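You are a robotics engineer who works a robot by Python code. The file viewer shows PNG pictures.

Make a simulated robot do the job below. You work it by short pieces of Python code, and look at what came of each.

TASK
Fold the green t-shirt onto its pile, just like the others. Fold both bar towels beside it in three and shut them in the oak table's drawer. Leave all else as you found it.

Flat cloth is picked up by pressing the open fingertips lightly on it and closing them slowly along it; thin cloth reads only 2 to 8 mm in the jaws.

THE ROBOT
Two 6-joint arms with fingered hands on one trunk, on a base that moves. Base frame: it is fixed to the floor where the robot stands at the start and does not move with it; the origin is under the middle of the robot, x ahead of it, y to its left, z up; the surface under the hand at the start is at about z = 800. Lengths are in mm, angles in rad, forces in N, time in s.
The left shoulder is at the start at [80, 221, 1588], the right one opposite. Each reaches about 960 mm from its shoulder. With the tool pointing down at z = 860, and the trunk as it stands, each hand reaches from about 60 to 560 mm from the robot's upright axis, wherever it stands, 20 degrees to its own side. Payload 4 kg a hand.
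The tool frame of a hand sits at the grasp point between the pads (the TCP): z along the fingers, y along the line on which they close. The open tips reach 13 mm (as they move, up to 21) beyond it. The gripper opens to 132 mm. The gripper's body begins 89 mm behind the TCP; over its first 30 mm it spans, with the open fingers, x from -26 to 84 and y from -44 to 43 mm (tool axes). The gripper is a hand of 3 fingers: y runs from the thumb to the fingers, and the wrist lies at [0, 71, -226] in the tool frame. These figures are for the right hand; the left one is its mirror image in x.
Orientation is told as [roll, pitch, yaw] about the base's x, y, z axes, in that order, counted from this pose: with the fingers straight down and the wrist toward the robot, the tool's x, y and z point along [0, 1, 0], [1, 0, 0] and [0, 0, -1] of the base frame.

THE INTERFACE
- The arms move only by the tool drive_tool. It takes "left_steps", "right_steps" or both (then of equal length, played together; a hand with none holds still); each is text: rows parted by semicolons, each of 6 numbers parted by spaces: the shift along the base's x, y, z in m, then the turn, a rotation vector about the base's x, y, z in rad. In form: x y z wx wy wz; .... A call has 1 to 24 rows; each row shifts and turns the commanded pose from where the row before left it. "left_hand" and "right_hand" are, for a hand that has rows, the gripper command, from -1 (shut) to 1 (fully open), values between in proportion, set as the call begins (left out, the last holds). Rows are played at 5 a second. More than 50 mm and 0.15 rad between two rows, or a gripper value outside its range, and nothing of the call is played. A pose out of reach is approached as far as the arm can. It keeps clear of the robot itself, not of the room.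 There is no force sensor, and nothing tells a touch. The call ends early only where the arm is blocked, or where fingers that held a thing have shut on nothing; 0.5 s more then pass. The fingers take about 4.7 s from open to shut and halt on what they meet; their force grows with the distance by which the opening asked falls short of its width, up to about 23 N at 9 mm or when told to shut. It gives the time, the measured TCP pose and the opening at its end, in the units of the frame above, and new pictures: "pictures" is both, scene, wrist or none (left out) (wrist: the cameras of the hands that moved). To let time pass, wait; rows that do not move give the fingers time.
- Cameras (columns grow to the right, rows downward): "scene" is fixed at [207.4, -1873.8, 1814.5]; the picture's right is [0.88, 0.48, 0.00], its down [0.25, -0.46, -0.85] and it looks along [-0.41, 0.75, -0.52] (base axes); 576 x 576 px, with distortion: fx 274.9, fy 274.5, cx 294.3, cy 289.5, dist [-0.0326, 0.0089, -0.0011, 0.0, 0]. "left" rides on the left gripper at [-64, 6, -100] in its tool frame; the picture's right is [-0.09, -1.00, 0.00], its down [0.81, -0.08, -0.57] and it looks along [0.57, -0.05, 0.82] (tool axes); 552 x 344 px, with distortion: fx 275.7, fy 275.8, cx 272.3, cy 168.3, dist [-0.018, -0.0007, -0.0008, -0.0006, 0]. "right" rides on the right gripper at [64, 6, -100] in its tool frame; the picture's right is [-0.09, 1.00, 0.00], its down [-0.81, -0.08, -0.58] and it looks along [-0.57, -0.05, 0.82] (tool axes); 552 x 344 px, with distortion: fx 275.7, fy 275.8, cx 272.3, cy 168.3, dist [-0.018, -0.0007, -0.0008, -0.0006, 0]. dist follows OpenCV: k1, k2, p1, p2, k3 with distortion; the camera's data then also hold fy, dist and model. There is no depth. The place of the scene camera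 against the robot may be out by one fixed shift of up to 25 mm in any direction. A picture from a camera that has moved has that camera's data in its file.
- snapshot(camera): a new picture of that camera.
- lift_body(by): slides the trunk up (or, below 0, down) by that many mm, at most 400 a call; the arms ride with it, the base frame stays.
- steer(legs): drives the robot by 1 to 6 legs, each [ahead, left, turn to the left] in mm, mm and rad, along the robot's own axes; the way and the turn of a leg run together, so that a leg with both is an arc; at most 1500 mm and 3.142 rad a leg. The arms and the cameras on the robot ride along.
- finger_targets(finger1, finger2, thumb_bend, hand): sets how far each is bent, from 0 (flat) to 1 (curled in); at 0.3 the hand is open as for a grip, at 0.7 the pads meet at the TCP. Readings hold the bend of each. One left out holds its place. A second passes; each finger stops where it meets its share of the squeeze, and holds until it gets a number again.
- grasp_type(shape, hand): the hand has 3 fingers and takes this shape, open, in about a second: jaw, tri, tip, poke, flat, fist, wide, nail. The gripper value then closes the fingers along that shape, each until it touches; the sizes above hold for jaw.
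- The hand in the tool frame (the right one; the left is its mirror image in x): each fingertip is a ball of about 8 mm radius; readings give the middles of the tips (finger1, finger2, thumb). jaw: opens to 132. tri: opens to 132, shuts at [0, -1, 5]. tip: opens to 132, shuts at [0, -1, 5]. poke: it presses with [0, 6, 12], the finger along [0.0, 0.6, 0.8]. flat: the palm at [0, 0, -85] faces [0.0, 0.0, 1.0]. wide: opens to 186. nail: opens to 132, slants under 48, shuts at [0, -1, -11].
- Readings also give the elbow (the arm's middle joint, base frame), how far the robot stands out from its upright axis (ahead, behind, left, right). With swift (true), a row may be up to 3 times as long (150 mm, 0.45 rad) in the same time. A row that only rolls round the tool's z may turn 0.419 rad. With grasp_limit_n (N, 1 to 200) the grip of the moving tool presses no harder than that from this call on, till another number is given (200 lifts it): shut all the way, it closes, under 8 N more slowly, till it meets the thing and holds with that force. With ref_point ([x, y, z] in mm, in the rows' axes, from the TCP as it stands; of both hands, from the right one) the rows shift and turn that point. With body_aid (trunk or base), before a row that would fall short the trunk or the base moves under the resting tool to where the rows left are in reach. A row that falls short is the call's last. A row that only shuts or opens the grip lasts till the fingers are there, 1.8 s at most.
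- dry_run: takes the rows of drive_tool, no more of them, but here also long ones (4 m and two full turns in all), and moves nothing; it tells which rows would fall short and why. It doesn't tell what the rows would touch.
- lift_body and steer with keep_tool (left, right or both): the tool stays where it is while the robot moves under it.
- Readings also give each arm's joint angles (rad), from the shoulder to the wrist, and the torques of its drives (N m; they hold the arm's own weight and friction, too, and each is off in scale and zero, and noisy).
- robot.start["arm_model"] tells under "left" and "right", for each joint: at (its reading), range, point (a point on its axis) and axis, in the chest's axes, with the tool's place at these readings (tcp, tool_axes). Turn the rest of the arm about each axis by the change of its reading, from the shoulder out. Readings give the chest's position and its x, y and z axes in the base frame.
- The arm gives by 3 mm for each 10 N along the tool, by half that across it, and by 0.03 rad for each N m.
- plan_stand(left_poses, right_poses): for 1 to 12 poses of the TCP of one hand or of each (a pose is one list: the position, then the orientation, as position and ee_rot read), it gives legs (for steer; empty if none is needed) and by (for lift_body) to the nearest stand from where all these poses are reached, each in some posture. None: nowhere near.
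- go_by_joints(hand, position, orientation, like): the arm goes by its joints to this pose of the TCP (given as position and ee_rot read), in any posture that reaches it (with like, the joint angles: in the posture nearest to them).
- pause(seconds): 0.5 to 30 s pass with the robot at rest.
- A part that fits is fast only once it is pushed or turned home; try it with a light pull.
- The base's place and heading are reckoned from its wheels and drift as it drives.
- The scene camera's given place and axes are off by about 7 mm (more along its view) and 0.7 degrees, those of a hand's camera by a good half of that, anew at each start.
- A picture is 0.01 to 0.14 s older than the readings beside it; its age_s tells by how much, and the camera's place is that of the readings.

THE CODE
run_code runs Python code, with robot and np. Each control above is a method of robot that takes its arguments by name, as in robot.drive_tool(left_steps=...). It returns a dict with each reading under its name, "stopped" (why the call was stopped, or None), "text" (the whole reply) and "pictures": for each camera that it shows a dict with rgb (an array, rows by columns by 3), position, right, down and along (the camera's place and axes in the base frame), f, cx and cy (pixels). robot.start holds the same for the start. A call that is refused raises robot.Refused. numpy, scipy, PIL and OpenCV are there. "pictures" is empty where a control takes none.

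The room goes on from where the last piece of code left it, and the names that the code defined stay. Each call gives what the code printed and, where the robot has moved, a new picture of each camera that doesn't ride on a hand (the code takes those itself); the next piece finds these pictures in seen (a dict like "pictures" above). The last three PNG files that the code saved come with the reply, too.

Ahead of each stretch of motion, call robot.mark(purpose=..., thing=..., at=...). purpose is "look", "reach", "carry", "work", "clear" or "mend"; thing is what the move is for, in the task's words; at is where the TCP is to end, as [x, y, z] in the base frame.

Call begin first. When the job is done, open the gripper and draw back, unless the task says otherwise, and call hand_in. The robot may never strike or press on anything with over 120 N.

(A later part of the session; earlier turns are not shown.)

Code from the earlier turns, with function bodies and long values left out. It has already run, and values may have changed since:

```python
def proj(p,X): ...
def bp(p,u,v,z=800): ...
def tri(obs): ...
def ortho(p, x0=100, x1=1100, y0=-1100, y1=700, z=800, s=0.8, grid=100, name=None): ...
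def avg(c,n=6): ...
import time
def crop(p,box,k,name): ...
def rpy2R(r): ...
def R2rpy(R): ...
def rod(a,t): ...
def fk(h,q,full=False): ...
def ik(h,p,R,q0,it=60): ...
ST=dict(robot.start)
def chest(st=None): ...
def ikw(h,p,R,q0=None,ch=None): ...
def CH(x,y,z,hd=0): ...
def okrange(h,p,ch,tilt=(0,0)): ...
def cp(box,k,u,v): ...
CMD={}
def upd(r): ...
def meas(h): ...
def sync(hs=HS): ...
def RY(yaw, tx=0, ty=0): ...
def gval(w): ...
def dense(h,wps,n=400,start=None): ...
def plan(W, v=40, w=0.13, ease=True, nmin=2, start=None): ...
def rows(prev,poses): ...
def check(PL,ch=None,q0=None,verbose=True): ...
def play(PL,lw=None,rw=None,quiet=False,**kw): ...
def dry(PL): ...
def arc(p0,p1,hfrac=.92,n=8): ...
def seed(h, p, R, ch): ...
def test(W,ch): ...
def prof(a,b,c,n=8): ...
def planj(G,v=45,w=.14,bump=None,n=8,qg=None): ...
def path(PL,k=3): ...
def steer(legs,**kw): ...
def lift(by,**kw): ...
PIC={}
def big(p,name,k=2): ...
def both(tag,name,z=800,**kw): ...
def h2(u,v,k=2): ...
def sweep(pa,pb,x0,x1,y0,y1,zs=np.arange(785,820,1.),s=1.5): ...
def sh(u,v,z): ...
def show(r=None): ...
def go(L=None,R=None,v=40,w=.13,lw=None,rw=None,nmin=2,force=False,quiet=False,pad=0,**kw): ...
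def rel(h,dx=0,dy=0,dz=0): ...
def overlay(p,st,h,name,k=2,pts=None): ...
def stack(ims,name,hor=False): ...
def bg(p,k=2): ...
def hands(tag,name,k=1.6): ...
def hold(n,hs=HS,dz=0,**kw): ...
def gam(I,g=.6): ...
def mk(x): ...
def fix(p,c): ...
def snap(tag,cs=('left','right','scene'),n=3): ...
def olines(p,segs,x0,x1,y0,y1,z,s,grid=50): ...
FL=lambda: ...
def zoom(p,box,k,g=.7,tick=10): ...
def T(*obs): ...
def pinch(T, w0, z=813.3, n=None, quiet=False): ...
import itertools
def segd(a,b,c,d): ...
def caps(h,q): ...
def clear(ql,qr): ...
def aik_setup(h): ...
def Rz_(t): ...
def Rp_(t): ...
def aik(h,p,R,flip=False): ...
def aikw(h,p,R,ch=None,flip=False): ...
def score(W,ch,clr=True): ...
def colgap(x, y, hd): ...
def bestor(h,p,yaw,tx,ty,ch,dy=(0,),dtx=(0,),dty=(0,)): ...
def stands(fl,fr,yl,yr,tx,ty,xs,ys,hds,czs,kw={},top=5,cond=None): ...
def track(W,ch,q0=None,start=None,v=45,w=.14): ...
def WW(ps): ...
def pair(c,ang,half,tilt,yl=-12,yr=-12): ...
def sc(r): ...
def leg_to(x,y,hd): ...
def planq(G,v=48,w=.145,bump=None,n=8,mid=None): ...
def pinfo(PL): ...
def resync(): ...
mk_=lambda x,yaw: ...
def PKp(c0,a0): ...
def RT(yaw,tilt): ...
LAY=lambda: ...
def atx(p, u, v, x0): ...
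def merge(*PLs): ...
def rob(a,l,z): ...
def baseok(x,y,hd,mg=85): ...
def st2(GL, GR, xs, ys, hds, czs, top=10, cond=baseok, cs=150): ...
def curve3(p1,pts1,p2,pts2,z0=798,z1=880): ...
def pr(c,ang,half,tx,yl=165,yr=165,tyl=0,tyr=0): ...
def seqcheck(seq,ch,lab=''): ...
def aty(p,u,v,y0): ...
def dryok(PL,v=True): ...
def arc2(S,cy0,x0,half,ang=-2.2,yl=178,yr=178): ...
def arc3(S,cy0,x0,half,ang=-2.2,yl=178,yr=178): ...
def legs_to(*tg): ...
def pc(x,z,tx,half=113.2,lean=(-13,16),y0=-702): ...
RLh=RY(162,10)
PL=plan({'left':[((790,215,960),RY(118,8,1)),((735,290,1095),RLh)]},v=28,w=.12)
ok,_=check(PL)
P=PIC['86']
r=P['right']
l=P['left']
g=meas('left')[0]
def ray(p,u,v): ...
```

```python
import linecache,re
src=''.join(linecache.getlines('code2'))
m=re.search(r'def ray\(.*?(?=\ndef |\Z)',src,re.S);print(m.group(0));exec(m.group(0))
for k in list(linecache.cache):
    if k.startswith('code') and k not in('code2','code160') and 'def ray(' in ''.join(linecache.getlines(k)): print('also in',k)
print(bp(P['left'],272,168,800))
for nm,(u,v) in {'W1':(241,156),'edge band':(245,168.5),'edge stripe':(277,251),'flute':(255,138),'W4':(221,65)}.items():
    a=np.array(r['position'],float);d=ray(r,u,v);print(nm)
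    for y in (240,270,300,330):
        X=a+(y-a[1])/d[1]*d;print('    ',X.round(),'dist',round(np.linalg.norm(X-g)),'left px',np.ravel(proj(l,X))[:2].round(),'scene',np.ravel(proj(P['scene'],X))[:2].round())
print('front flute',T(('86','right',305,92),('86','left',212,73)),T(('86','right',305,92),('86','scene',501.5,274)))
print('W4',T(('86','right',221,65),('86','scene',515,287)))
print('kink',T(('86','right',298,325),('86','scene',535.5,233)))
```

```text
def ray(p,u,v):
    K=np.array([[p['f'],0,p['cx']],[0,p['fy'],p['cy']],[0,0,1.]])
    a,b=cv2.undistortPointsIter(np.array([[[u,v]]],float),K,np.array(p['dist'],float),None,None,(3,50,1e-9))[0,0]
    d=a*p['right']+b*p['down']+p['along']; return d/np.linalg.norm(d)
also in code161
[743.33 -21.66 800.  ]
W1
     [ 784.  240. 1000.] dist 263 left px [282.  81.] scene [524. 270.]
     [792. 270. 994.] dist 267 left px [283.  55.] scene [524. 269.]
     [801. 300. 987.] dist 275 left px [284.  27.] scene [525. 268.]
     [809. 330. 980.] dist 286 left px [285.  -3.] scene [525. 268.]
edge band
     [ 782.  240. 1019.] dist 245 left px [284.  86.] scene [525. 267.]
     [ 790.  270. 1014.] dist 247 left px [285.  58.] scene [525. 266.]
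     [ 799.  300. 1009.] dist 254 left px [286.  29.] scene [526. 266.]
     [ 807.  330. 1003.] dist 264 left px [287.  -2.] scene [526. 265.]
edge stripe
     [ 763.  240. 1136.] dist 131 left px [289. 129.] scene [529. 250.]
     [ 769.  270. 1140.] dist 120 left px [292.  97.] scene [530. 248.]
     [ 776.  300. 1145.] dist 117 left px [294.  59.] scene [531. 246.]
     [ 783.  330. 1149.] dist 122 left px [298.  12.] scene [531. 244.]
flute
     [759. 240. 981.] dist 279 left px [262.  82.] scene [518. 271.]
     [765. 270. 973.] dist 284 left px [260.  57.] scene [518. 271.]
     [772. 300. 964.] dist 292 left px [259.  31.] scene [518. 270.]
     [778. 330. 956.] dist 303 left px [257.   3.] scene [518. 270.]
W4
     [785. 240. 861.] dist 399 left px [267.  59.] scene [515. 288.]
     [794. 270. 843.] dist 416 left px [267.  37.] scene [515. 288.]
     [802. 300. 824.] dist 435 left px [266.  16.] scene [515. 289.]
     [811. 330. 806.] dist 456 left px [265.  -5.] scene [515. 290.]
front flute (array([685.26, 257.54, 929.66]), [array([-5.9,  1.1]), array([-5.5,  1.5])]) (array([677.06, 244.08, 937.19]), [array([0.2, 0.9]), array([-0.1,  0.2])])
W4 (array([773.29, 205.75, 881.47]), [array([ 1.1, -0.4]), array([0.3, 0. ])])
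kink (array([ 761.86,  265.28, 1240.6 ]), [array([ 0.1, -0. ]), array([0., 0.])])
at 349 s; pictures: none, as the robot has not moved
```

```python
out=[]
for dl,tx,x,y in itertools.product((-90,-105,-120),(30,45,60,75),(620,690,760),(80,160,240)):
    Z=Rz_(np.radians(dl));g=np.array([x,y,1340.]);A=aikw('left',g,Z@RY(162,tx))
    if A[1]<.08: continue
    w=g+Z@[45,-18,0]+[0,0,-245];yw=300+dl
    B=aikw('right',w,Rz_(np.radians(yw-180))@RY(180,0,55));c=clear(A[0],B[0])
    out.append((round(float(min(A[1],B[1],c/200)),2),round(float(A[1]),2),round(float(B[1]),2),round(c),dl,tx,x,y,A[0].round(1).tolist(),B[0].round(1).tolist()))
out.sort(reverse=True)
for o in out[:14]: print(o)
print([o for o in out if o[5]<=45][:5])
```

```text
(0.05, 0.26, 0.05, 152, -90, 75, 760, 80, [0.2, 0.4, 0.0, 1.6, 2.1, -1.7, 1.7], [-0.1, 0.3, 0.0, 1.3, 1.1, -1.3, 3.0])
(0.05, 0.22, 0.05, 152, -90, 60, 760, 80, [0.1, 0.4, 0.0, 1.7, 1.9, -1.8, 1.9], [-0.1, 0.3, 0.0, 1.3, 1.1, -1.3, 3.0])
(0.05, 0.13, 0.05, 152, -90, 45, 760, 80, [0.1, 0.5, 0.0, 1.7, 1.7, -1.9, 2.0], [-0.1, 0.3, 0.0, 1.3, 1.1, -1.3, 3.0])
(-0.02, 0.28, -0.02, 152, -90, 75, 690, 80, [0.2, 0.2, 0.0, 1.8, 2.1, -1.7, 1.8], [-0.1, 0.1, 0.0, 1.6, 1.0, -1.3, 3.0])
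(-0.02, 0.22, -0.02, 152, -90, 60, 690, 80, [0.2, 0.3, 0.0, 1.9, 1.9, -1.8, 2.0], [-0.1, 0.1, 0.0, 1.6, 1.0, -1.3, 3.0])
(-0.02, 0.13, -0.02, 152, -90, 45, 690, 80, [0.1, 0.3, 0.0, 2.0, 1.7, -1.9, 2.1], [-0.1, 0.1, 0.0, 1.6, 1.0, -1.3, 3.0])
(-0.02, 0.12, -0.02, 152, -90, 75, 760, 160, [0.3, 0.4, 0.0, 1.5, 2.2, -1.9, 1.8], [-0.2, 0.3, 0.0, 1.3, 1.0, -1.1, 3.0])
(-0.02, 0.08, -0.02, 152, -90, 60, 760, 160, [0.3, 0.5, 0.0, 1.6, 2.0, -1.9, 1.9], [-0.2, 0.3, 0.0, 1.3, 1.0, -1.1, 3.0])
(-0.05, 0.27, -0.05, 152, -90, 75, 620, 80, [0.2, 0.0, 0.0, 2.0, 2.1, -1.7, 1.9], [-0.1, -0.1, 0.0, 1.8, 1.0, -1.3, 3.1])
(-0.05, 0.22, -0.05, 152, -90, 60, 620, 80, [0.2, 0.1, 0.0, 2.1, 1.9, -1.8, 2.0], [-0.1, -0.1, 0.0, 1.8, 1.0, -1.3, 3.1])
(-0.05, 0.13, -0.05, 152, -90, 45, 620, 80, [0.1, 0.2, 0.0, 2.2, 1.8, -1.9, 2.2], [-0.1, -0.1, 0.0, 1.8, 1.0, -1.3, 3.1])
(-0.05, 0.11, -0.05, 152, -105, 75, 620, 80, [0.2, 0.2, 0.0, 1.9, 2.2, -1.9, 1.9], [-0.2, -0.2, 0.0, 2.0, 0.9, -1.0, -3.1])
(-0.07, 0.08, -0.07, 152, -105, 75, 690, 80, [0.1, 0.3, 0.0, 1.6, 2.2, -1.9, 1.9], [-0.1, -0.1, 0.0, 1.8, 0.9, -1.1, -3.1])
(-0.11, 0.14, -0.11, 152, -90, 75, 690, 160, [0.4, 0.3, 0.0, 1.7, 2.2, -1.9, 1.9], [-0.3, 0.2, 0.0, 1.5, 1.0, -1.1, 3.1])
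[(0.05, 0.13, 0.05, 152, -90, 45, 760, 80, [0.1, 0.5, 0.0, 1.7, 1.7, -1.9, 2.0], [-0.1, 0.3, 0.0, 1.3, 1.1, -1.3, 3.0]), (-0.02, 0.13, -0.02, 152, -90, 45, 690, 80, [0.1, 0.3, 0.0, 2.0, 1.7, -1.9, 2.1], [-0.1, 0.1, 0.0, 1.6, 1.0, -1.3, 3.0]), (-0.05, 0.13, -0.05, 152, -90, 45, 620, 80, [0.1, 0.2, 0.0, 2.2, 1.8, -1.9, 2.2], [-0.1, -0.1, 0.0, 1.8, 1.0, -1.3, 3.1])]
at 349 s; pictures: none, as the robot has not moved
```

```python
RLt=Rz_(np.radians(-97))@RY(162,58);RRt=RY(176,0,55)
for p in [(720,110,1340),(740,90,1340),(700,90,1335)]: print(p,aikw('left',p,RLt))
print(aikw('right',(700,-110,1090),RRt),aikw('right',(715,50,1095),RRt))
W={'left':[((735,235,1315),Rz_(np.radians(-40))@RY(162,38)),((725,105,1340),RLt)],'right':[((703,-70,1075),RY(172,0,52)),((700,-120,1090),RRt)]}
PL=plan(W,v=22,w=.11);ok,_=check(PL);pinfo(PL);print(dryok(PL))
```

```text
(720, 110, 1340) (array([ 0.2 ,  0.41,  0.  ,  1.71,  1.96, -1.94,  1.96]), np.float64(0.06762224308524312))
(740, 90, 1340) (array([ 0.15,  0.45,  0.  ,  1.65,  1.93, -1.91,  1.92]), np.float64(0.09525698337122845))
(700, 90, 1335) (array([ 0.16,  0.35,  0.  ,  1.79,  1.95, -1.91,  1.97]), np.float64(0.10065612775805088))
(array([ 0.24, -0.06,  0.  ,  1.79,  0.93, -1.16, -3.08]), np.float64(-0.07426567326294986)) (array([-0.2 , -0.03,  0.  ,  1.78,  0.66, -0.85, -2.7 ]), np.float64(0.2978900279096668))
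  left rows 20 worst 0.0mm 0.000rad @9 maxstep 0.11 margin 0.07 (5, 19) q [ 0.18  0.42  0.    1.7   1.95 -1.93  1.95]
  right rows 20 worst 8.2mm 0.090rad @19 maxstep 0.04 margin 0.00 (6, 13) q [ 0.27 -0.06  0.    1.79  0.95 -1.19 -3.  ]
clear 279 lowest body {'left': 1163, 'right': 1060} tcp zmin {'left': 1257, 'right': 1059} xmax {'left': 735, 'right': 705}
['right hand would fall short: row 16, 18 (row 16: joint 6 at its end (1 is at the shoulder); short by 6.0 mm and 0.017 rad; another posture of the arm reaches the last pose; with body_aid the robot looks for a place from which the ']
False
at 349 s; pictures: scene
```

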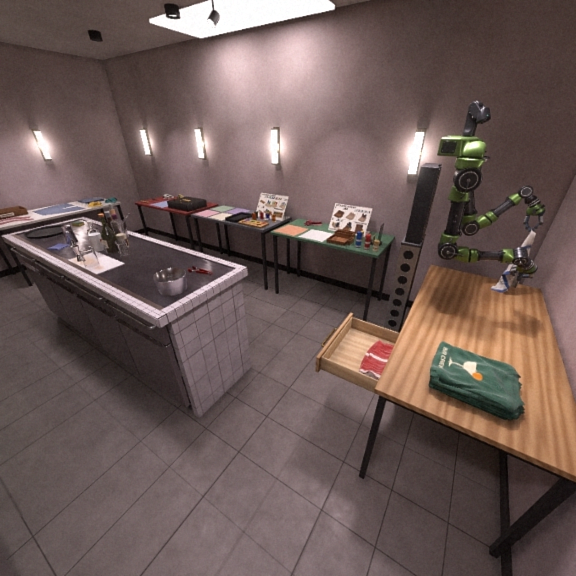

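```python
RRt=RY(166,0,45)
W={'left':[((735,235,1315),Rz_(np.radians(-40))@RY(162,38)),((725,105,1340),RLt)],'right':[((703,-50,1080),RY(167,0,46)),((700,-75,1100),RRt)]}
PL=plan(W,v=22,w=.11);ok,_=check(PL);pinfo(PL)
if ok and dryok(PL):
    robot.mark(purpose='work',thing='white bar towel',at=[725,105,1340])
    play(PL)
    snap('87',n=1);P=PIC['87'];hands('87','h.png',2);crop(P['scene'],(450,180,576,320),7,'c.png')
```

```text
left rows 20 worst 0.0mm 0.000rad @9 maxstep 0.11 margin 0.07 (5, 19) q [ 0.18  0.42  0.    1.7   1.95 -1.93  1.95]
  right rows 20 worst 0.1mm 0.000rad @2 maxstep 0.02 margin 0.31 (6, 14) q [ 0.05 -0.07  0.    1.94  0.52 -1.18 -2.69]
clear 238 lowest body {'left': 1163, 'right': 1061} tcp zmin {'left': 1257, 'right': 1059} xmax {'left': 735, 'right': 705}
  left [ 724.5  105.  1341.3] err [-0.5 -0.   1.3] rot 0.013 w 0.0 tipz [1330.7 1324.3 1338.3] tq [0.84, 11.31, -0.02, 8.33, 1.07, 0.81, -0.05]
  right [ 699.4  -75.1 1100.7] err [-0.6 -0.1  0.7] rot 0.002 w 25.8 tipz [1083.5 1100.4 1085.9] tq [0.57, 7.89, -0.12, 7.46, 0.51, 0.43, 0.25]
  t 353.9 stopped None base [200.4, 11.0, -0.002] chest [206.8, 13.1, 1582.3]
at 355 s; pictures: scene, h.png, c.png
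```

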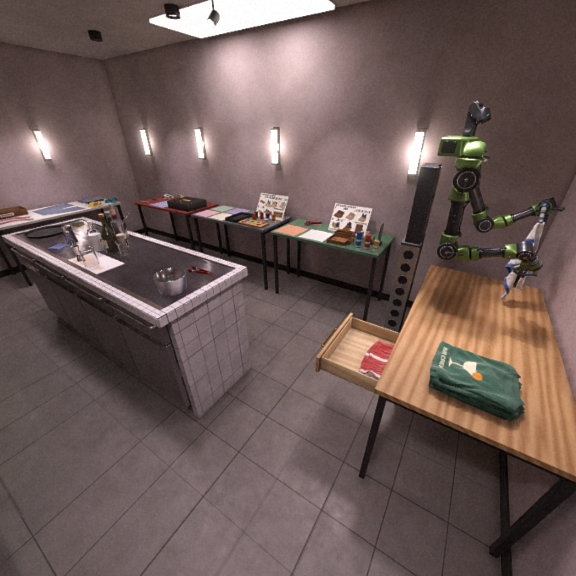

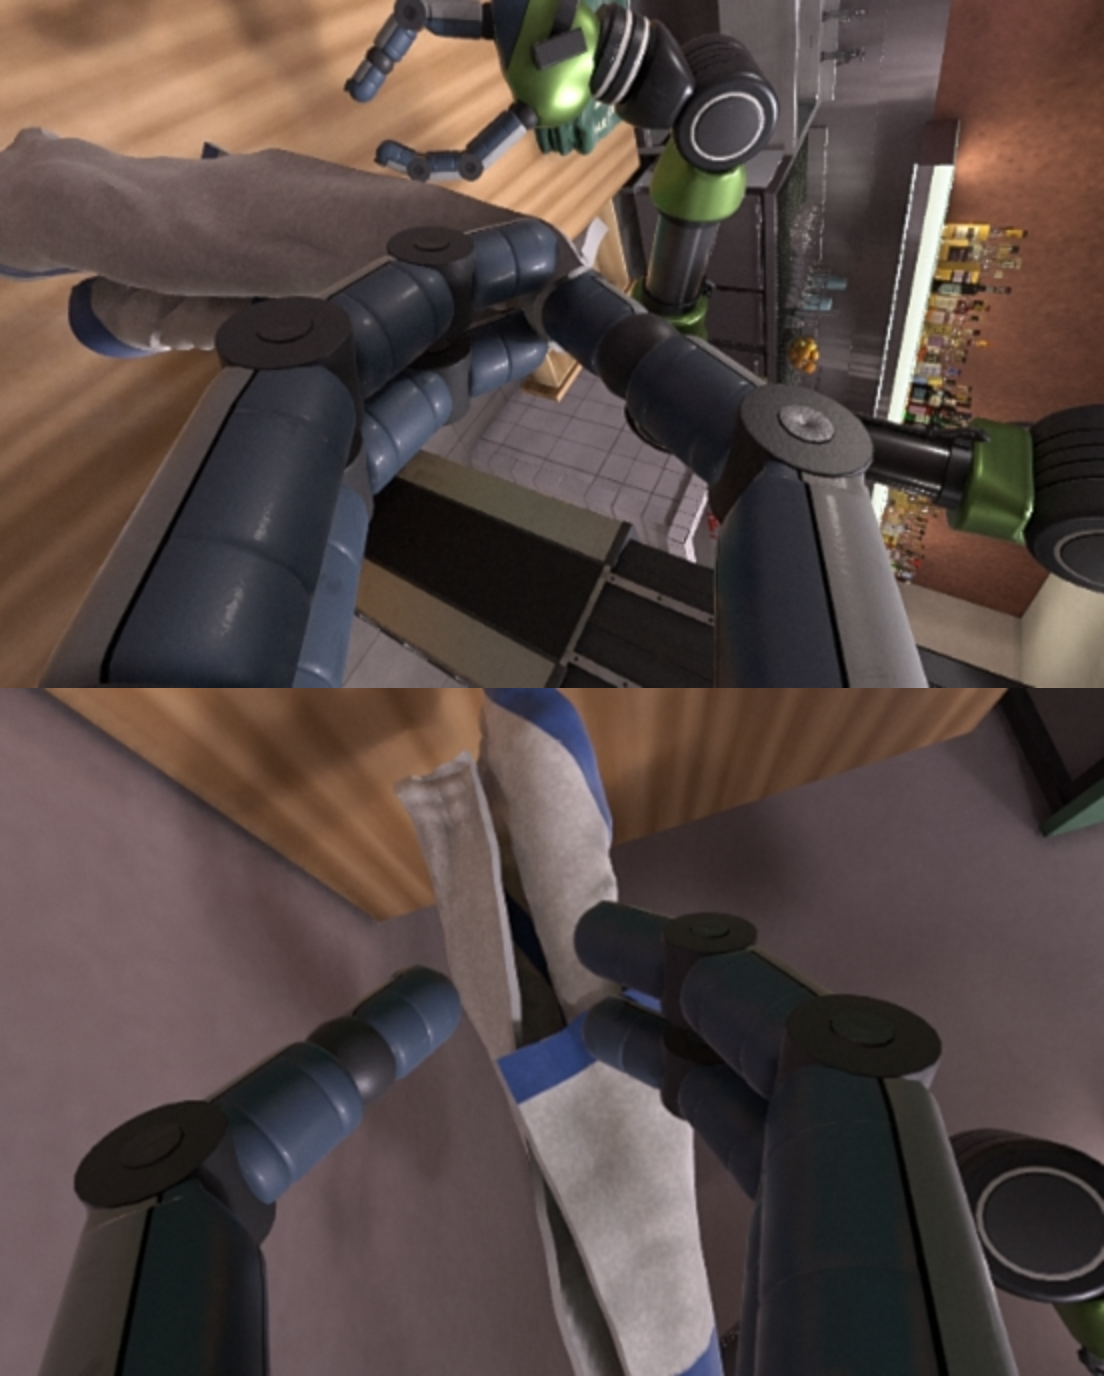

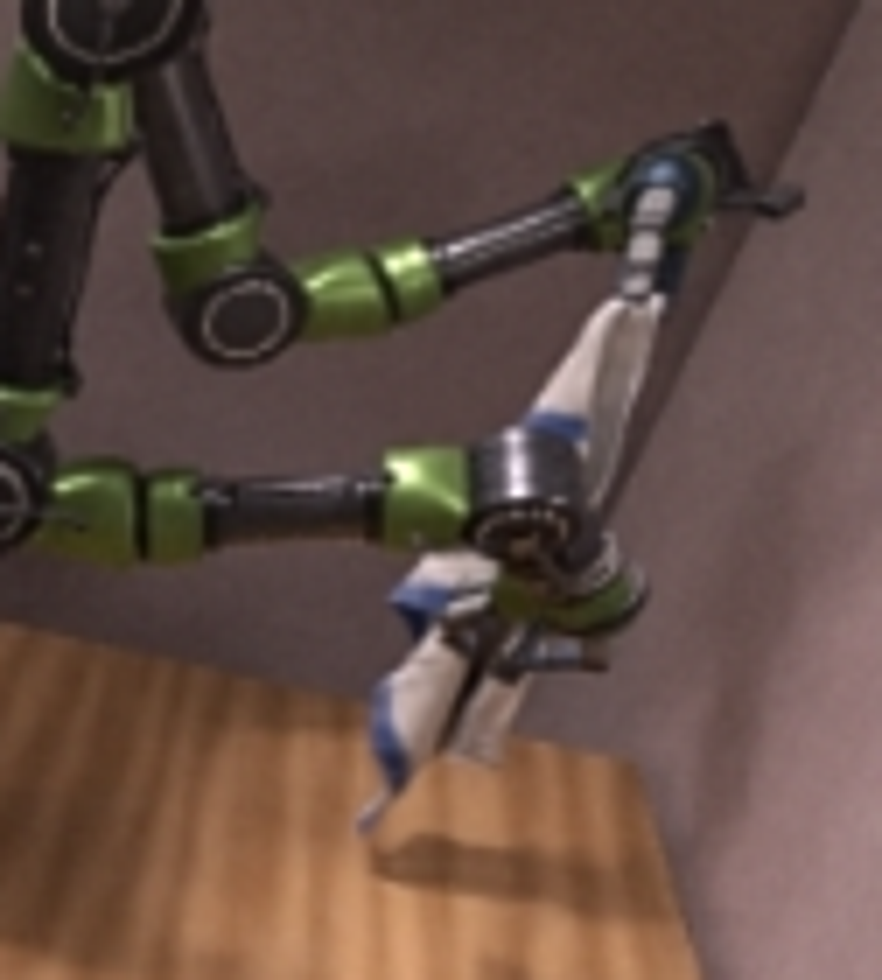

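```python
snap('88',n=1);P=PIC['88']
stack([zoom(P['right'],(215,120,375,344),4.2),zoom(P['left'],(70,50,190,130),7)],'a.png',True)
```

```text
at 358 s; pictures: a.png
```

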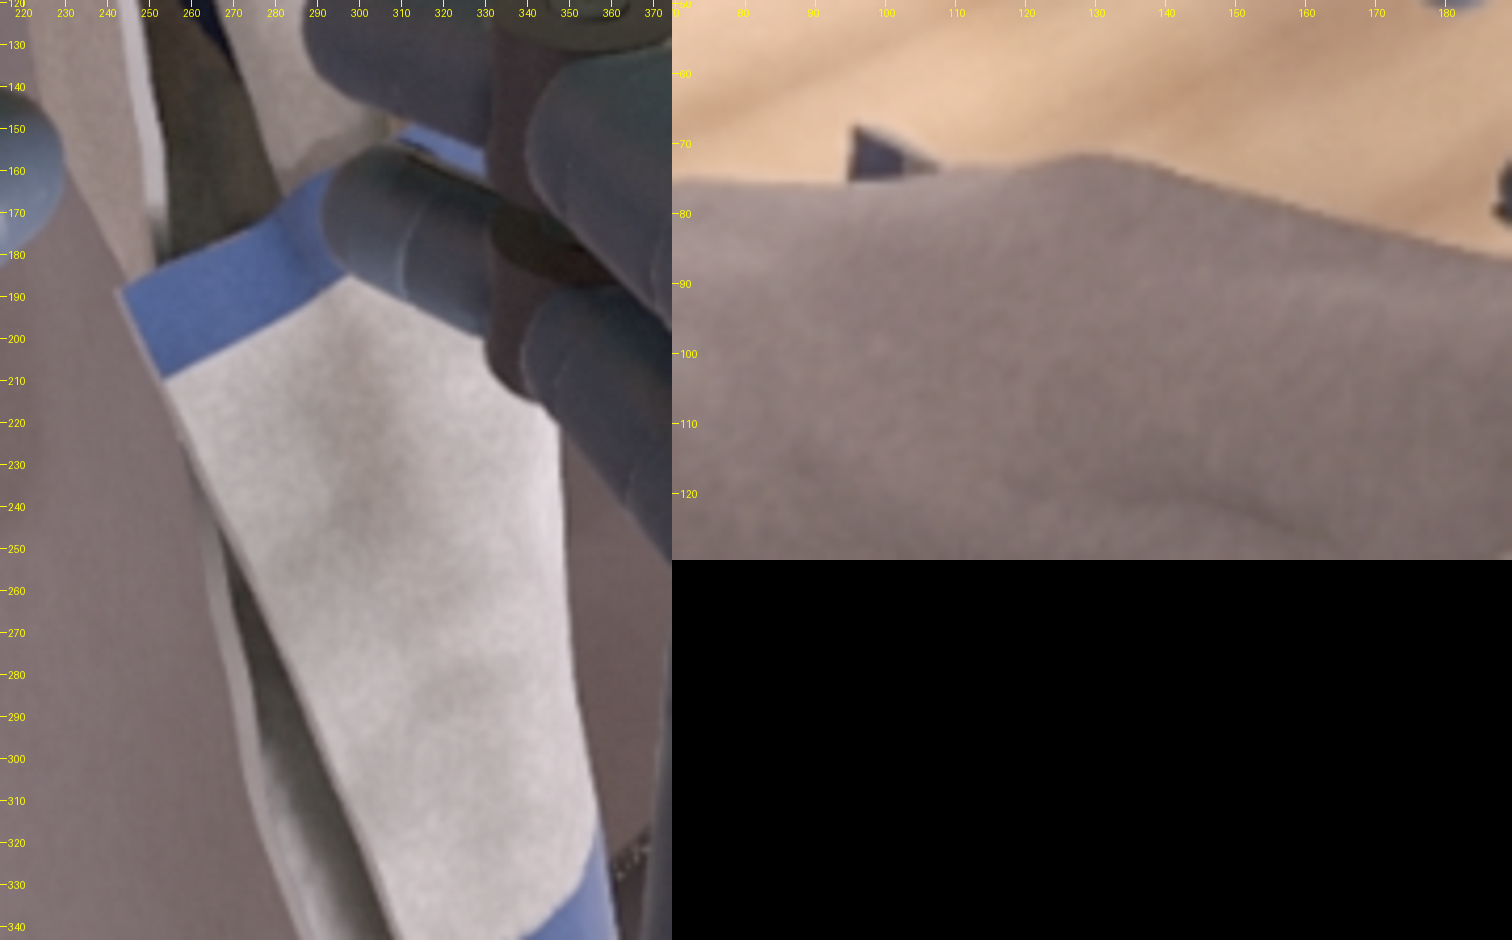

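```python
print(T(('88','right',242.5,188),('88','left',95.3,67.5)),T(('87','right',249,186),('87','left',102.5,71.5)))
print('band top',T(('88','right',253,209.5),('88','left',103,71)))
curve3(P['left'],[(95,71),(94.8,75.5)],P['right'],[(242.5,188),(279,172),(293,160)],1000,1150)
for i in range(4):
    snap('t',cs=('right',),n=1);im=PIC['t']['right']['rgb'].astype(float)
    m=(im[150:230,200:290,2]-im[150:230,200:290,0]>35)&(im[150:230,200:290,2]>100);vs,us=np.nonzero(m);print(us.min()+200,vs[us==us.min()].mean()+150,PIC['t']['right'].get('age_s'))
    time.sleep(.35)
```

```text
(array([ 744.63,   34.86, 1093.54]), [array([ 1. , -0.2]), array([-0.3, -0.9])]) (array([ 737.76,   31.03, 1094.06]), [array([ 0.5, -0.1]), array([-0.2, -0.4])])
band top (array([ 741.68,   39.28, 1113.01]), [array([ 0.4, -0.1]), array([-0.1, -0.4])])
   (95, 71) [ 741.1   37.1 1092.5] 0.1
   (94.8, 75.5) [ 737.5   39.6 1091.5] 0.1
205 187.0 0.109
204 187.0 0.103
203 188.5 0.106
204 187.5 0.106
at 362 s; pictures: none, as the robot has not moved
```

```python
curve3(P['left'],[(60,76),(80,75.5),(100,75),(115,73.5),(130,71),(150,76),(180,85)],P['right'],[(238,60),(246,120),(252,172),(257,215),(263,255),(276,310),(289,344)],900,1300)
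for yw in (185,195,205):
  for ln in (40,55,70):
    for rr in (0,):
        R=Rz_(np.radians(yw-180))@RY(180,0,ln);q,m=aikw('right',(729,42,1110),R);q0,m0=aikw('right',(740,0,1125),R);print(yw,ln,round(m,2),round(m0,2),q.round(2))
```

```text
(60, 76) [ 760.9   89.2 1156. ] 3.2
   (80, 75.5) [ 754.5   76.1 1154. ] 1.0
   (100, 75) [ 752.4   72.9 1178. ] 0.0
   (115, 73.5) [ 751.3   69.5 1193. ] 0.1
   (130, 71) [ 712.3  -23.8 1042. ] 0.0
   (150, 76) [ 745.9   65.1 1226. ] 0.1
   (180, 85) [ 728.6   46.  1225.5] 14.1
185 40 0.23 0.15 [-0.24  0.07  0.    1.82  0.46 -1.05 -2.77]
185 55 0.1 0.05 [-0.15  0.04  0.    1.73  0.81 -0.95 -2.9 ]
185 70 -0.09 -0.09 [-0.08  0.04  0.    1.58  1.19 -0.89 -3.09]
195 40 0.03 -0.03 [-0.21  0.13  0.    1.74  0.61 -1.14 -2.97]
195 55 -0.07 -0.1 [-0.12  0.13  0.    1.62  0.93 -1.09 -3.07]
195 70 -0.08 -0.09 [-0.06  0.14  0.    1.45  1.25 -1.07  3.09]
205 40 -0.14 -0.1 [-0.19  0.2   0.    1.65  0.73 -1.24 -3.14]
205 55 -0.08 -0.06 [-0.11  0.22  0.    1.5   1.02 -1.22  3.08]
205 70 0.01 0.0 [-0.05  0.25  0.    1.3   1.29 -1.23  2.99]
at 362 s; pictures: none, as the robot has not moved
```

```python
RRg=Rz_(np.radians(9))@RY(180,0,42)
robot.mark(purpose='reach',thing='white bar towel',at=[733,40,1112])
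PL=plan({'right':[((730,-40,1112),Rz_(np.radians(0))@RY(180,0,43)),((741,-2,1116),RRg)]},v=20,w=.12);ok,_=check(PL);pinfo(PL)
if ok and dryok(PL):
    play(PL,rw=36)
    snap('89',cs=('left','right'),n=1);P=PIC['89'];hands('89','h.png',2)
```

```text
right rows 6 worst 0.0mm 0.000rad @2 maxstep 0.07 margin 0.05 (6, 5) q [-0.11  0.11  0.    1.78  0.64 -1.15 -2.95]
clear 165 lowest body {'left': 1199, 'right': 1111} tcp zmin {'right': 1103} xmax {'right': 741}
  left [ 724.3  104.8 1341.3] err [-0.7 -0.2  1.3] rot 0.012 w 0.0 tipz [1330.7 1324.3 1338.3] tq [0.72, 11.85, -0.42, 7.85, 1.1, 0.72, -0.09]
  right [ 740.1   -2.1 1117.2] err [-0.9 -0.1  1.2] rot 0.005 w 35.5 tipz [1096.3 1113.6 1106.6] tq [0.69, 10.98, -0.08, 7.58, 0.57, 0.46, 0.23]
  t 363.6 stopped None base [200.4, 11.0, -0.002] chest [207.1, 13.3, 1582.3]
at 364 s; pictures: scene, h.png
```

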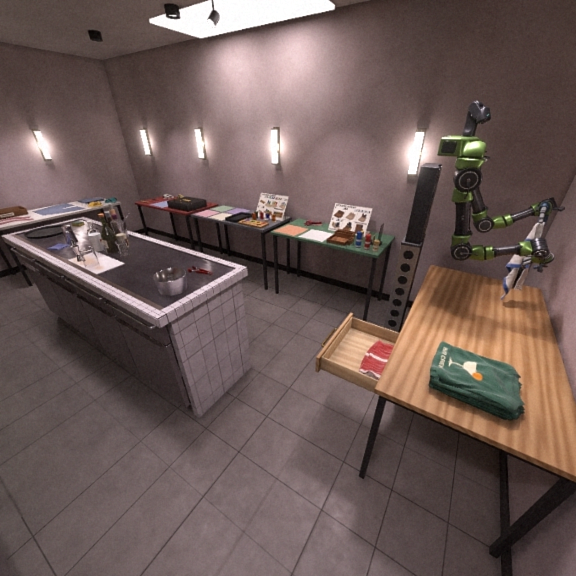

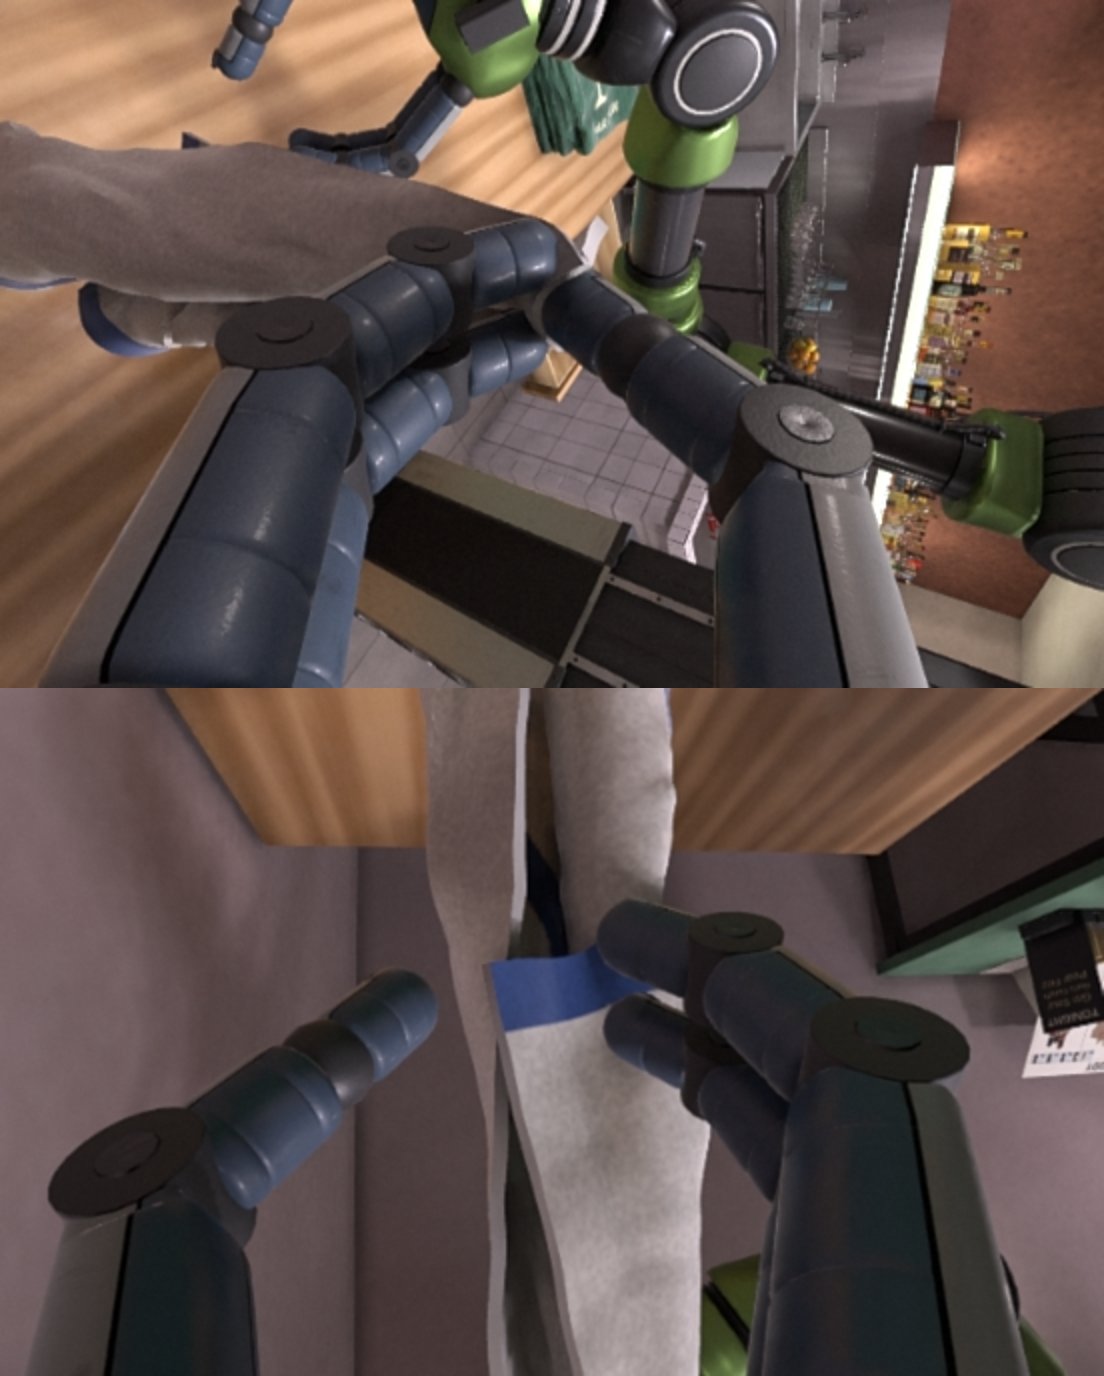

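```python
Wc,e=T(('89','right',243.5,138.5),('89','left',91.5,66.5));print(Wc,e)
tgt=Wc+np.array([-8,8,17.5]);print(tgt)
PL=plan({'right':[(tgt+[5,-18,3],RRg),(tgt,RRg)]},v=14);ok,_=check(PL)
if ok and dryok(PL):
    play(PL)
    snap('90',cs=('left','right'),n=1);P=PIC['90'];hands('90','h.png',2)
```

```text
[ 746.2    37.39 1093.99] [array([0.8, 0.1]), array([-0.3, -0.5])]
[ 738.2    45.39 1111.49]
  right rows 5 worst 0.0mm 0.000rad @4 maxstep 0.03 margin 0.06 (6, 0) q [-0.22  0.12  0.    1.75  0.57 -1.07 -2.86]
  left [ 724.5  104.9 1341.2] err [-0.5 -0.1  1.2] rot 0.013 w 0.0 tipz [1330.6 1324.3 1338.2] tq [0.73, 11.72, 0.13, 7.66, 1.13, 0.75, -0.12]
  right [ 737.8   45.7 1111.7] err [-0.4   0.31  0.21] rot 0.005 w 35.5 tipz [1090.8 1108.1 1101.1] tq [0.24, 11.54, 0.05, 7.24, 0.44, 0.57, 0.28]
  t 365.4 stopped None base [200.4, 11.0, -0.002] chest [207.1, 13.5, 1582.3]
at 366 s; pictures: scene, h.png
```

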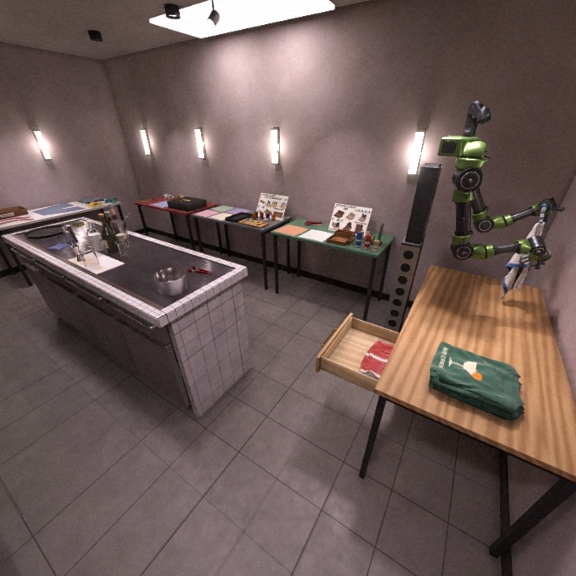

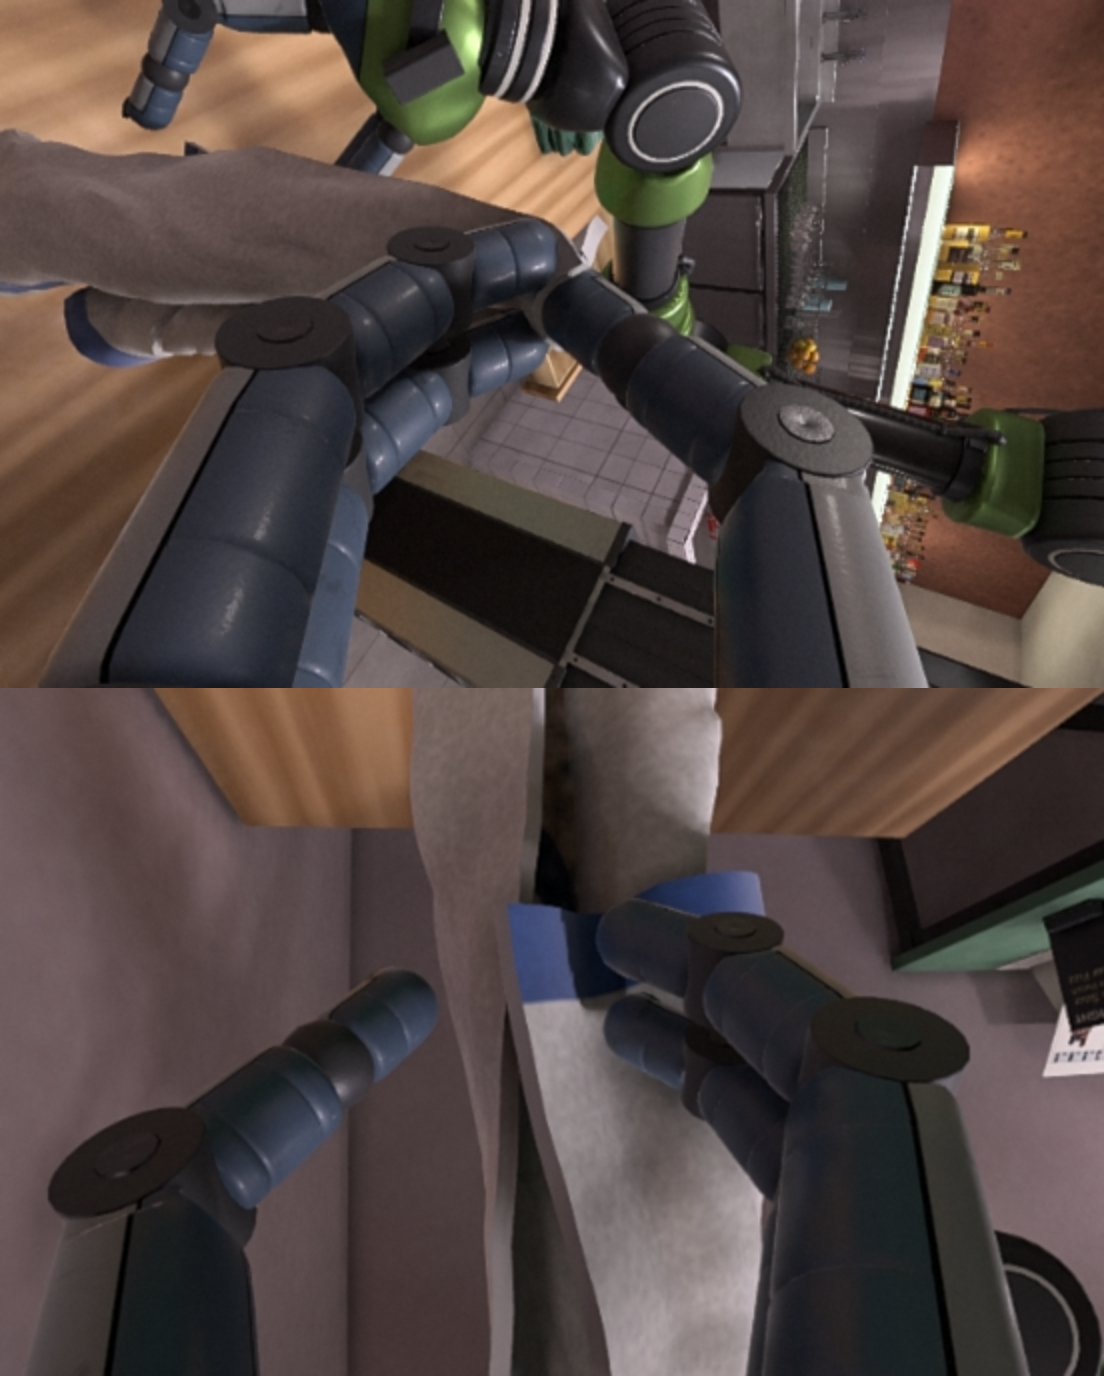

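```python
p,R=meas('right')
for a,b in [((254.5,108),(92.5,71)),((261,157),(101,74.5))]:
    X,e=T(('90','right',*a),('90','left',*b));print(X.round(1),(R.T@(X-p)).round(1),np.round(e,1).tolist())
print([(p+R@np.array(t)).round(1).tolist() for t in ST['right_fingertips']])
snap('t',cs=('left','right'),n=1)
stack([zoom(PIC['t']['right'],(200,80,400,260),4),zoom(PIC['t']['left'],(50,30,170,110),7)],'a.png',True)
```

```text
[ 740.5   38.6 1091.6] [19.1 -1.6  9.9] [[-3.1, -0.5], [1.0, 1.2]]
[ 738.3   42.3 1111.9] [ 2.4  0.  -2.5] [[-2.2, -0.3], [0.8, 0.9]]
[[712.4, 36.6, 1098.8], [709.4, 53.5, 1116.1], [764.4, 52.1, 1109.1]]
at 368 s; pictures: a.png
```

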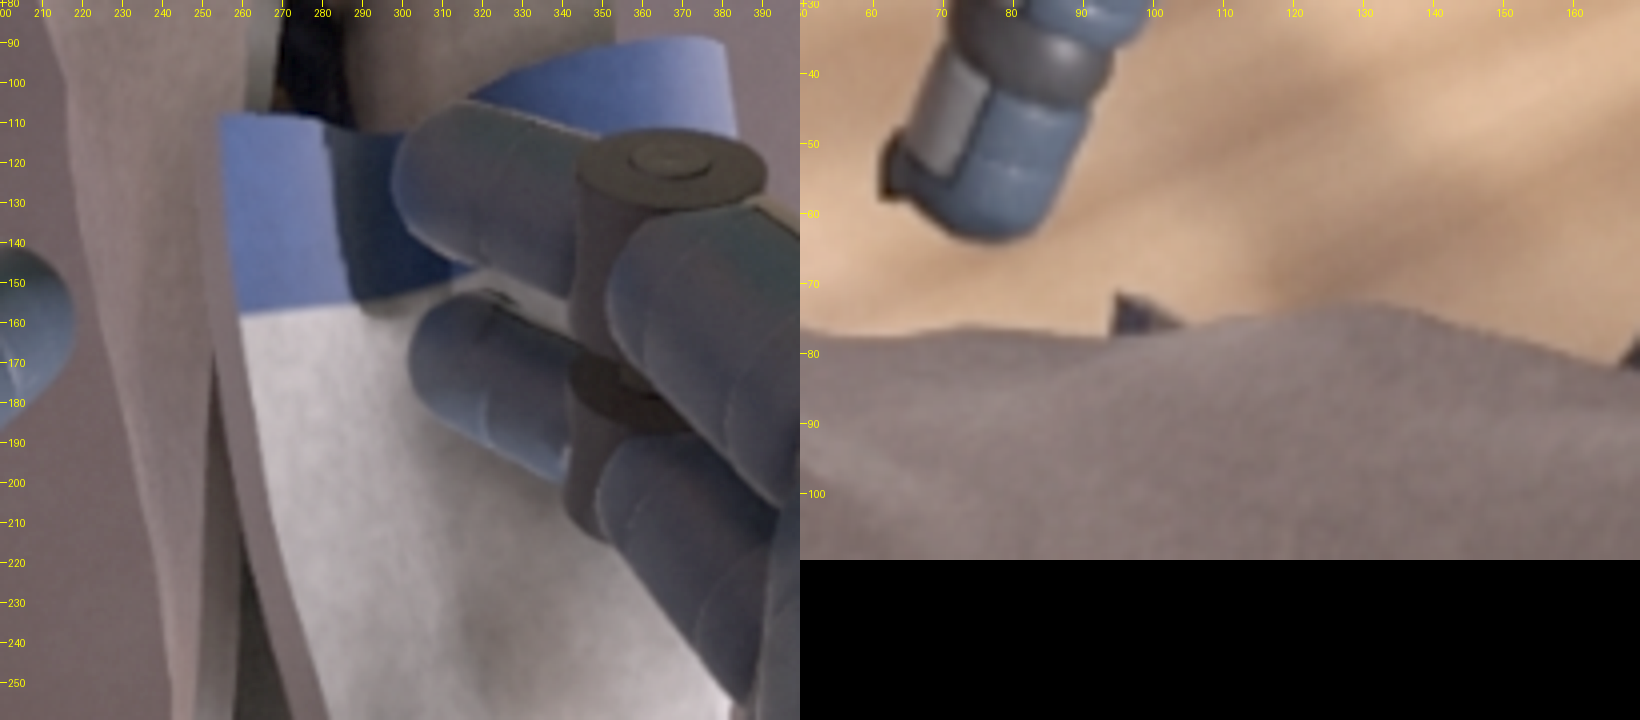

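```python
import inspect
show()
```

```text
  left [ 724.5  104.9 1341.2] err [-0.5 -0.1  1.2] rot 0.013 w 0.0 tipz [1330.6 1324.3 1338.2] tq [0.73, 11.72, 0.13, 7.66, 1.13, 0.75, -0.12]
  right [ 737.8   45.7 1111.7] err [-0.4   0.31  0.21] rot 0.005 w 35.5 tipz [1090.8 1108.1 1101.1] tq [0.24, 11.54, 0.05, 7.24, 0.44, 0.57, 0.28]
  t 365.4 stopped None base [200.4, 11.0, -0.002] chest [207.1, 13.5, 1582.3]
at 368 s; pictures: none, as the robot has not moved
```

```python
snap('91')
hands('91','h91.png',1.8)
big(PIC['91']['scene'],'s91.png',2)
```

```text
at 368 s; pictures: h91.png, s91.png
```

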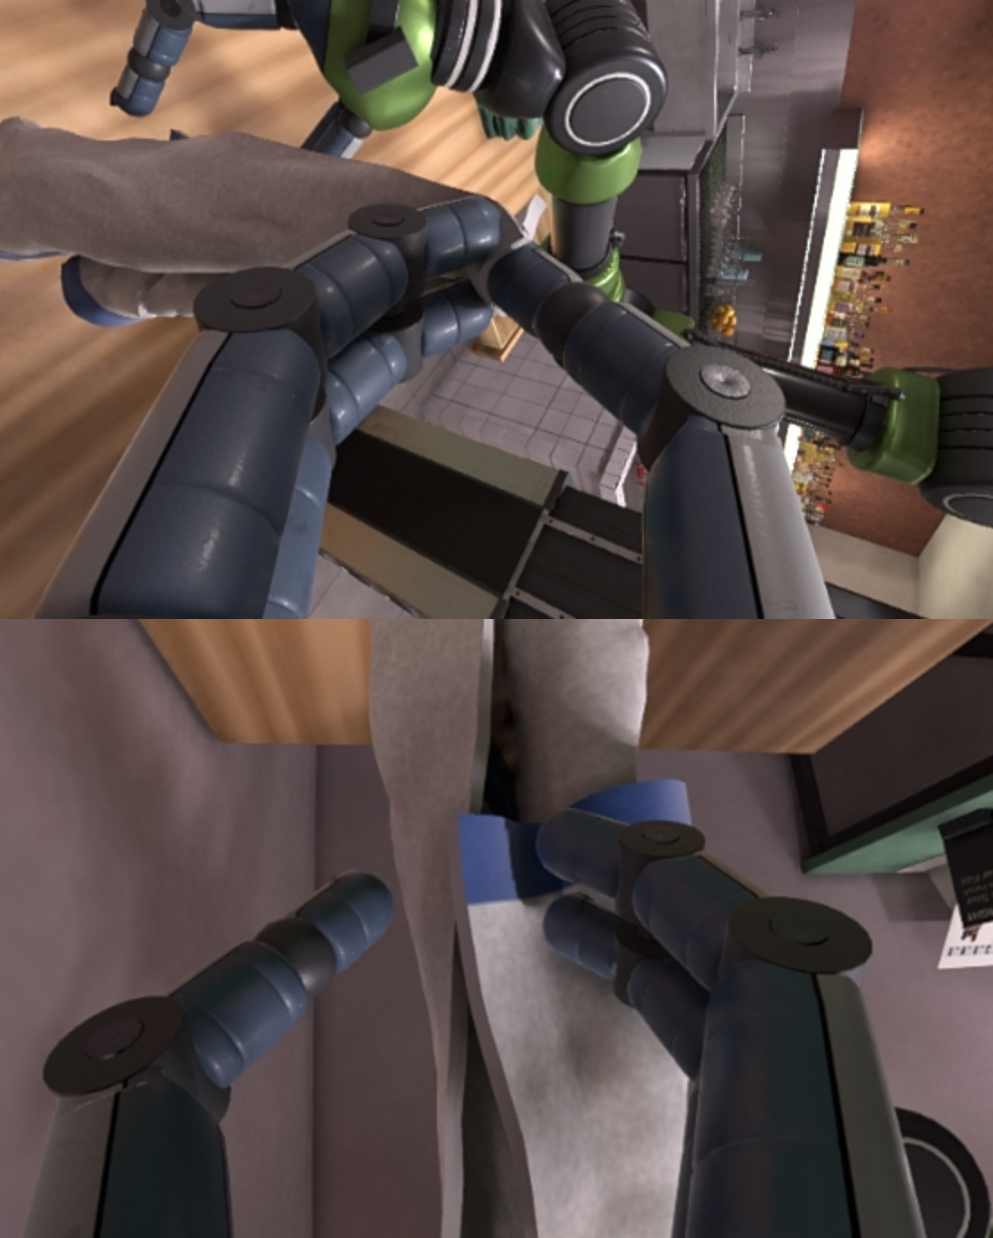

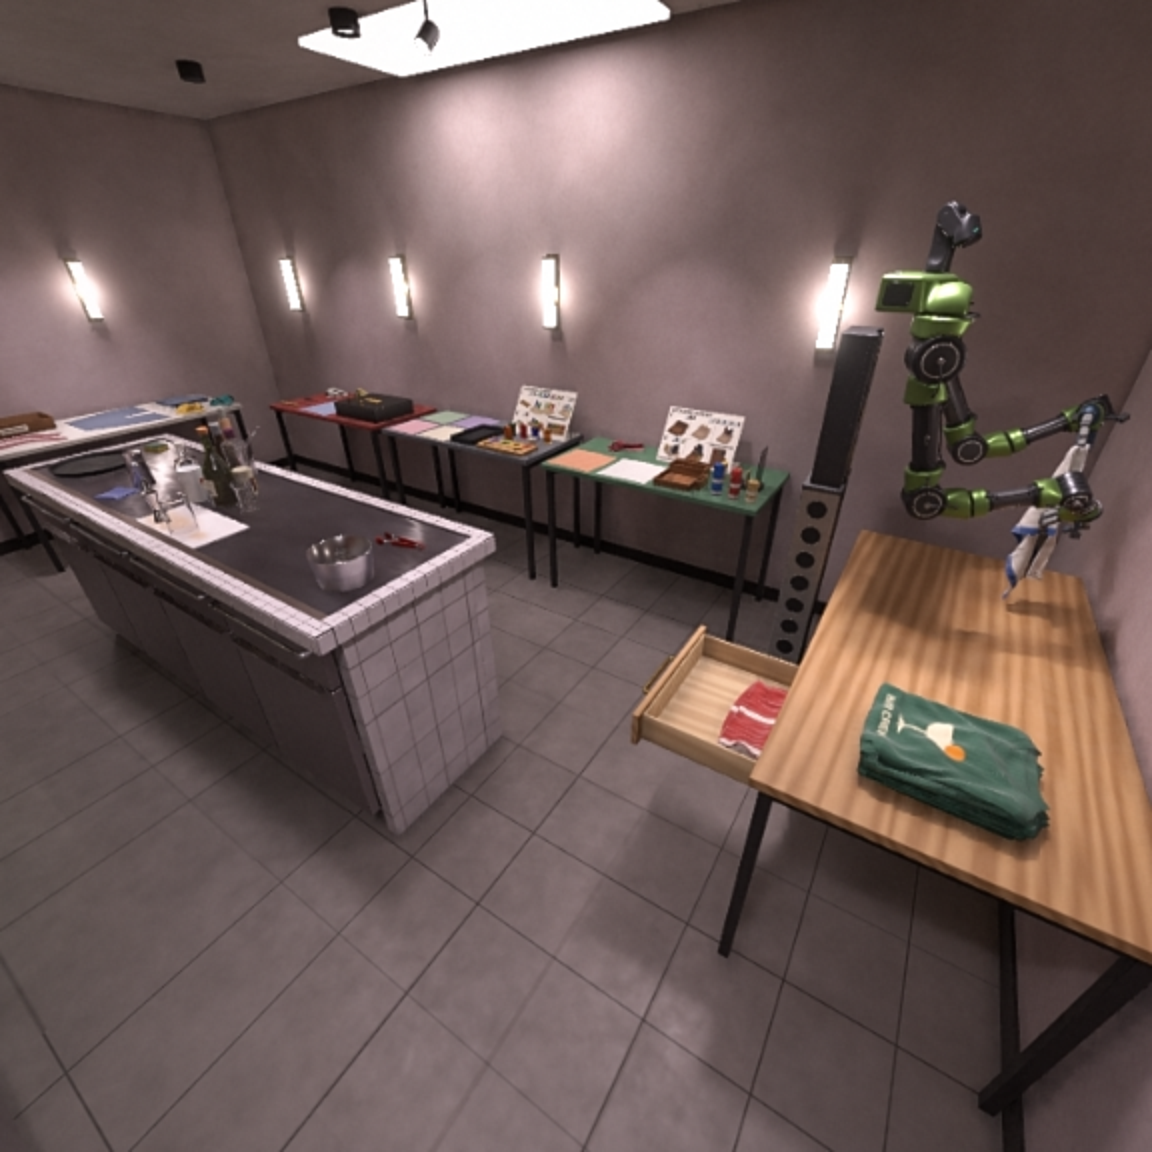

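```python
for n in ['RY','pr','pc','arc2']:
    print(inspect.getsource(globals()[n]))
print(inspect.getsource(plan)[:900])
print(CMD['right'][1].round(3)); print(CMD['left'][1].round(3))
print({k:v for k,v in ST.items() if 'tip' in k or 'bend' in k or 'joint a' in k})
zoom(PIC['91']['right'],(170,60,420,260),4).save('z91.png')
```

```text
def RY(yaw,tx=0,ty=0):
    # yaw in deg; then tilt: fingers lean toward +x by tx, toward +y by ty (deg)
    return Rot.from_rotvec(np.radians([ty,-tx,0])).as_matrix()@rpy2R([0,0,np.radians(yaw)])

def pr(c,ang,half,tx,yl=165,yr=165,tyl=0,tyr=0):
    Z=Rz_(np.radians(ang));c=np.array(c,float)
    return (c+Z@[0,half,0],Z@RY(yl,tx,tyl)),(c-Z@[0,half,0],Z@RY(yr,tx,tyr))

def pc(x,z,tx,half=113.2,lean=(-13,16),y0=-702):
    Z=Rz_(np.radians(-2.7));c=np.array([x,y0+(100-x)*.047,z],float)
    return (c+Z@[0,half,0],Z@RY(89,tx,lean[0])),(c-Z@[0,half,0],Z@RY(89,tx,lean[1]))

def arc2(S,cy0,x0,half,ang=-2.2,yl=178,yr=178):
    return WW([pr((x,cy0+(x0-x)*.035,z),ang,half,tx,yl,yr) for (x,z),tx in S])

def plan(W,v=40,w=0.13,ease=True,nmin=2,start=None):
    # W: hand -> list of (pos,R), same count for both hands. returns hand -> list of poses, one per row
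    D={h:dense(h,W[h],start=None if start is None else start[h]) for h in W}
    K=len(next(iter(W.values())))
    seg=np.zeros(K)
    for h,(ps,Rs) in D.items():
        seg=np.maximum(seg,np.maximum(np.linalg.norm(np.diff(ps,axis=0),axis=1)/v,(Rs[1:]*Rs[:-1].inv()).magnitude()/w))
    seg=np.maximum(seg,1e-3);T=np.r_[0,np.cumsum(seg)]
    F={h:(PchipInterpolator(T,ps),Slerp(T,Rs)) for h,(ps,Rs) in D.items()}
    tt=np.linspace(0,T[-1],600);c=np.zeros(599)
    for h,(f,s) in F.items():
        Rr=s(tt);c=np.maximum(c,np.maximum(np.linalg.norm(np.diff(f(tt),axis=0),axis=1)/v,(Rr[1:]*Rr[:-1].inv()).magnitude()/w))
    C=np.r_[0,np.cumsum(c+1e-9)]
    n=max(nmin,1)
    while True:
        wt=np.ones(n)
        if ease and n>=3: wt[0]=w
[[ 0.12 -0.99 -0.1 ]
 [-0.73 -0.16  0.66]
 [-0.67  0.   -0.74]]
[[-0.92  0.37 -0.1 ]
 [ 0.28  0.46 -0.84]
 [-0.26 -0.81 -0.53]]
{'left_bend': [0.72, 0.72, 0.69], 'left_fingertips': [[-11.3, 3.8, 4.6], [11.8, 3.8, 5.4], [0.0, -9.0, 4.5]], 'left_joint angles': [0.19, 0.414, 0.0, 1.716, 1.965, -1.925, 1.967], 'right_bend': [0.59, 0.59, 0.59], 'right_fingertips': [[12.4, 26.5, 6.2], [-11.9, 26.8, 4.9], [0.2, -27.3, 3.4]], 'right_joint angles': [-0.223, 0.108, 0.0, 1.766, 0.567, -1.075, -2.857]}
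at 368 s; pictures: z91.png
```

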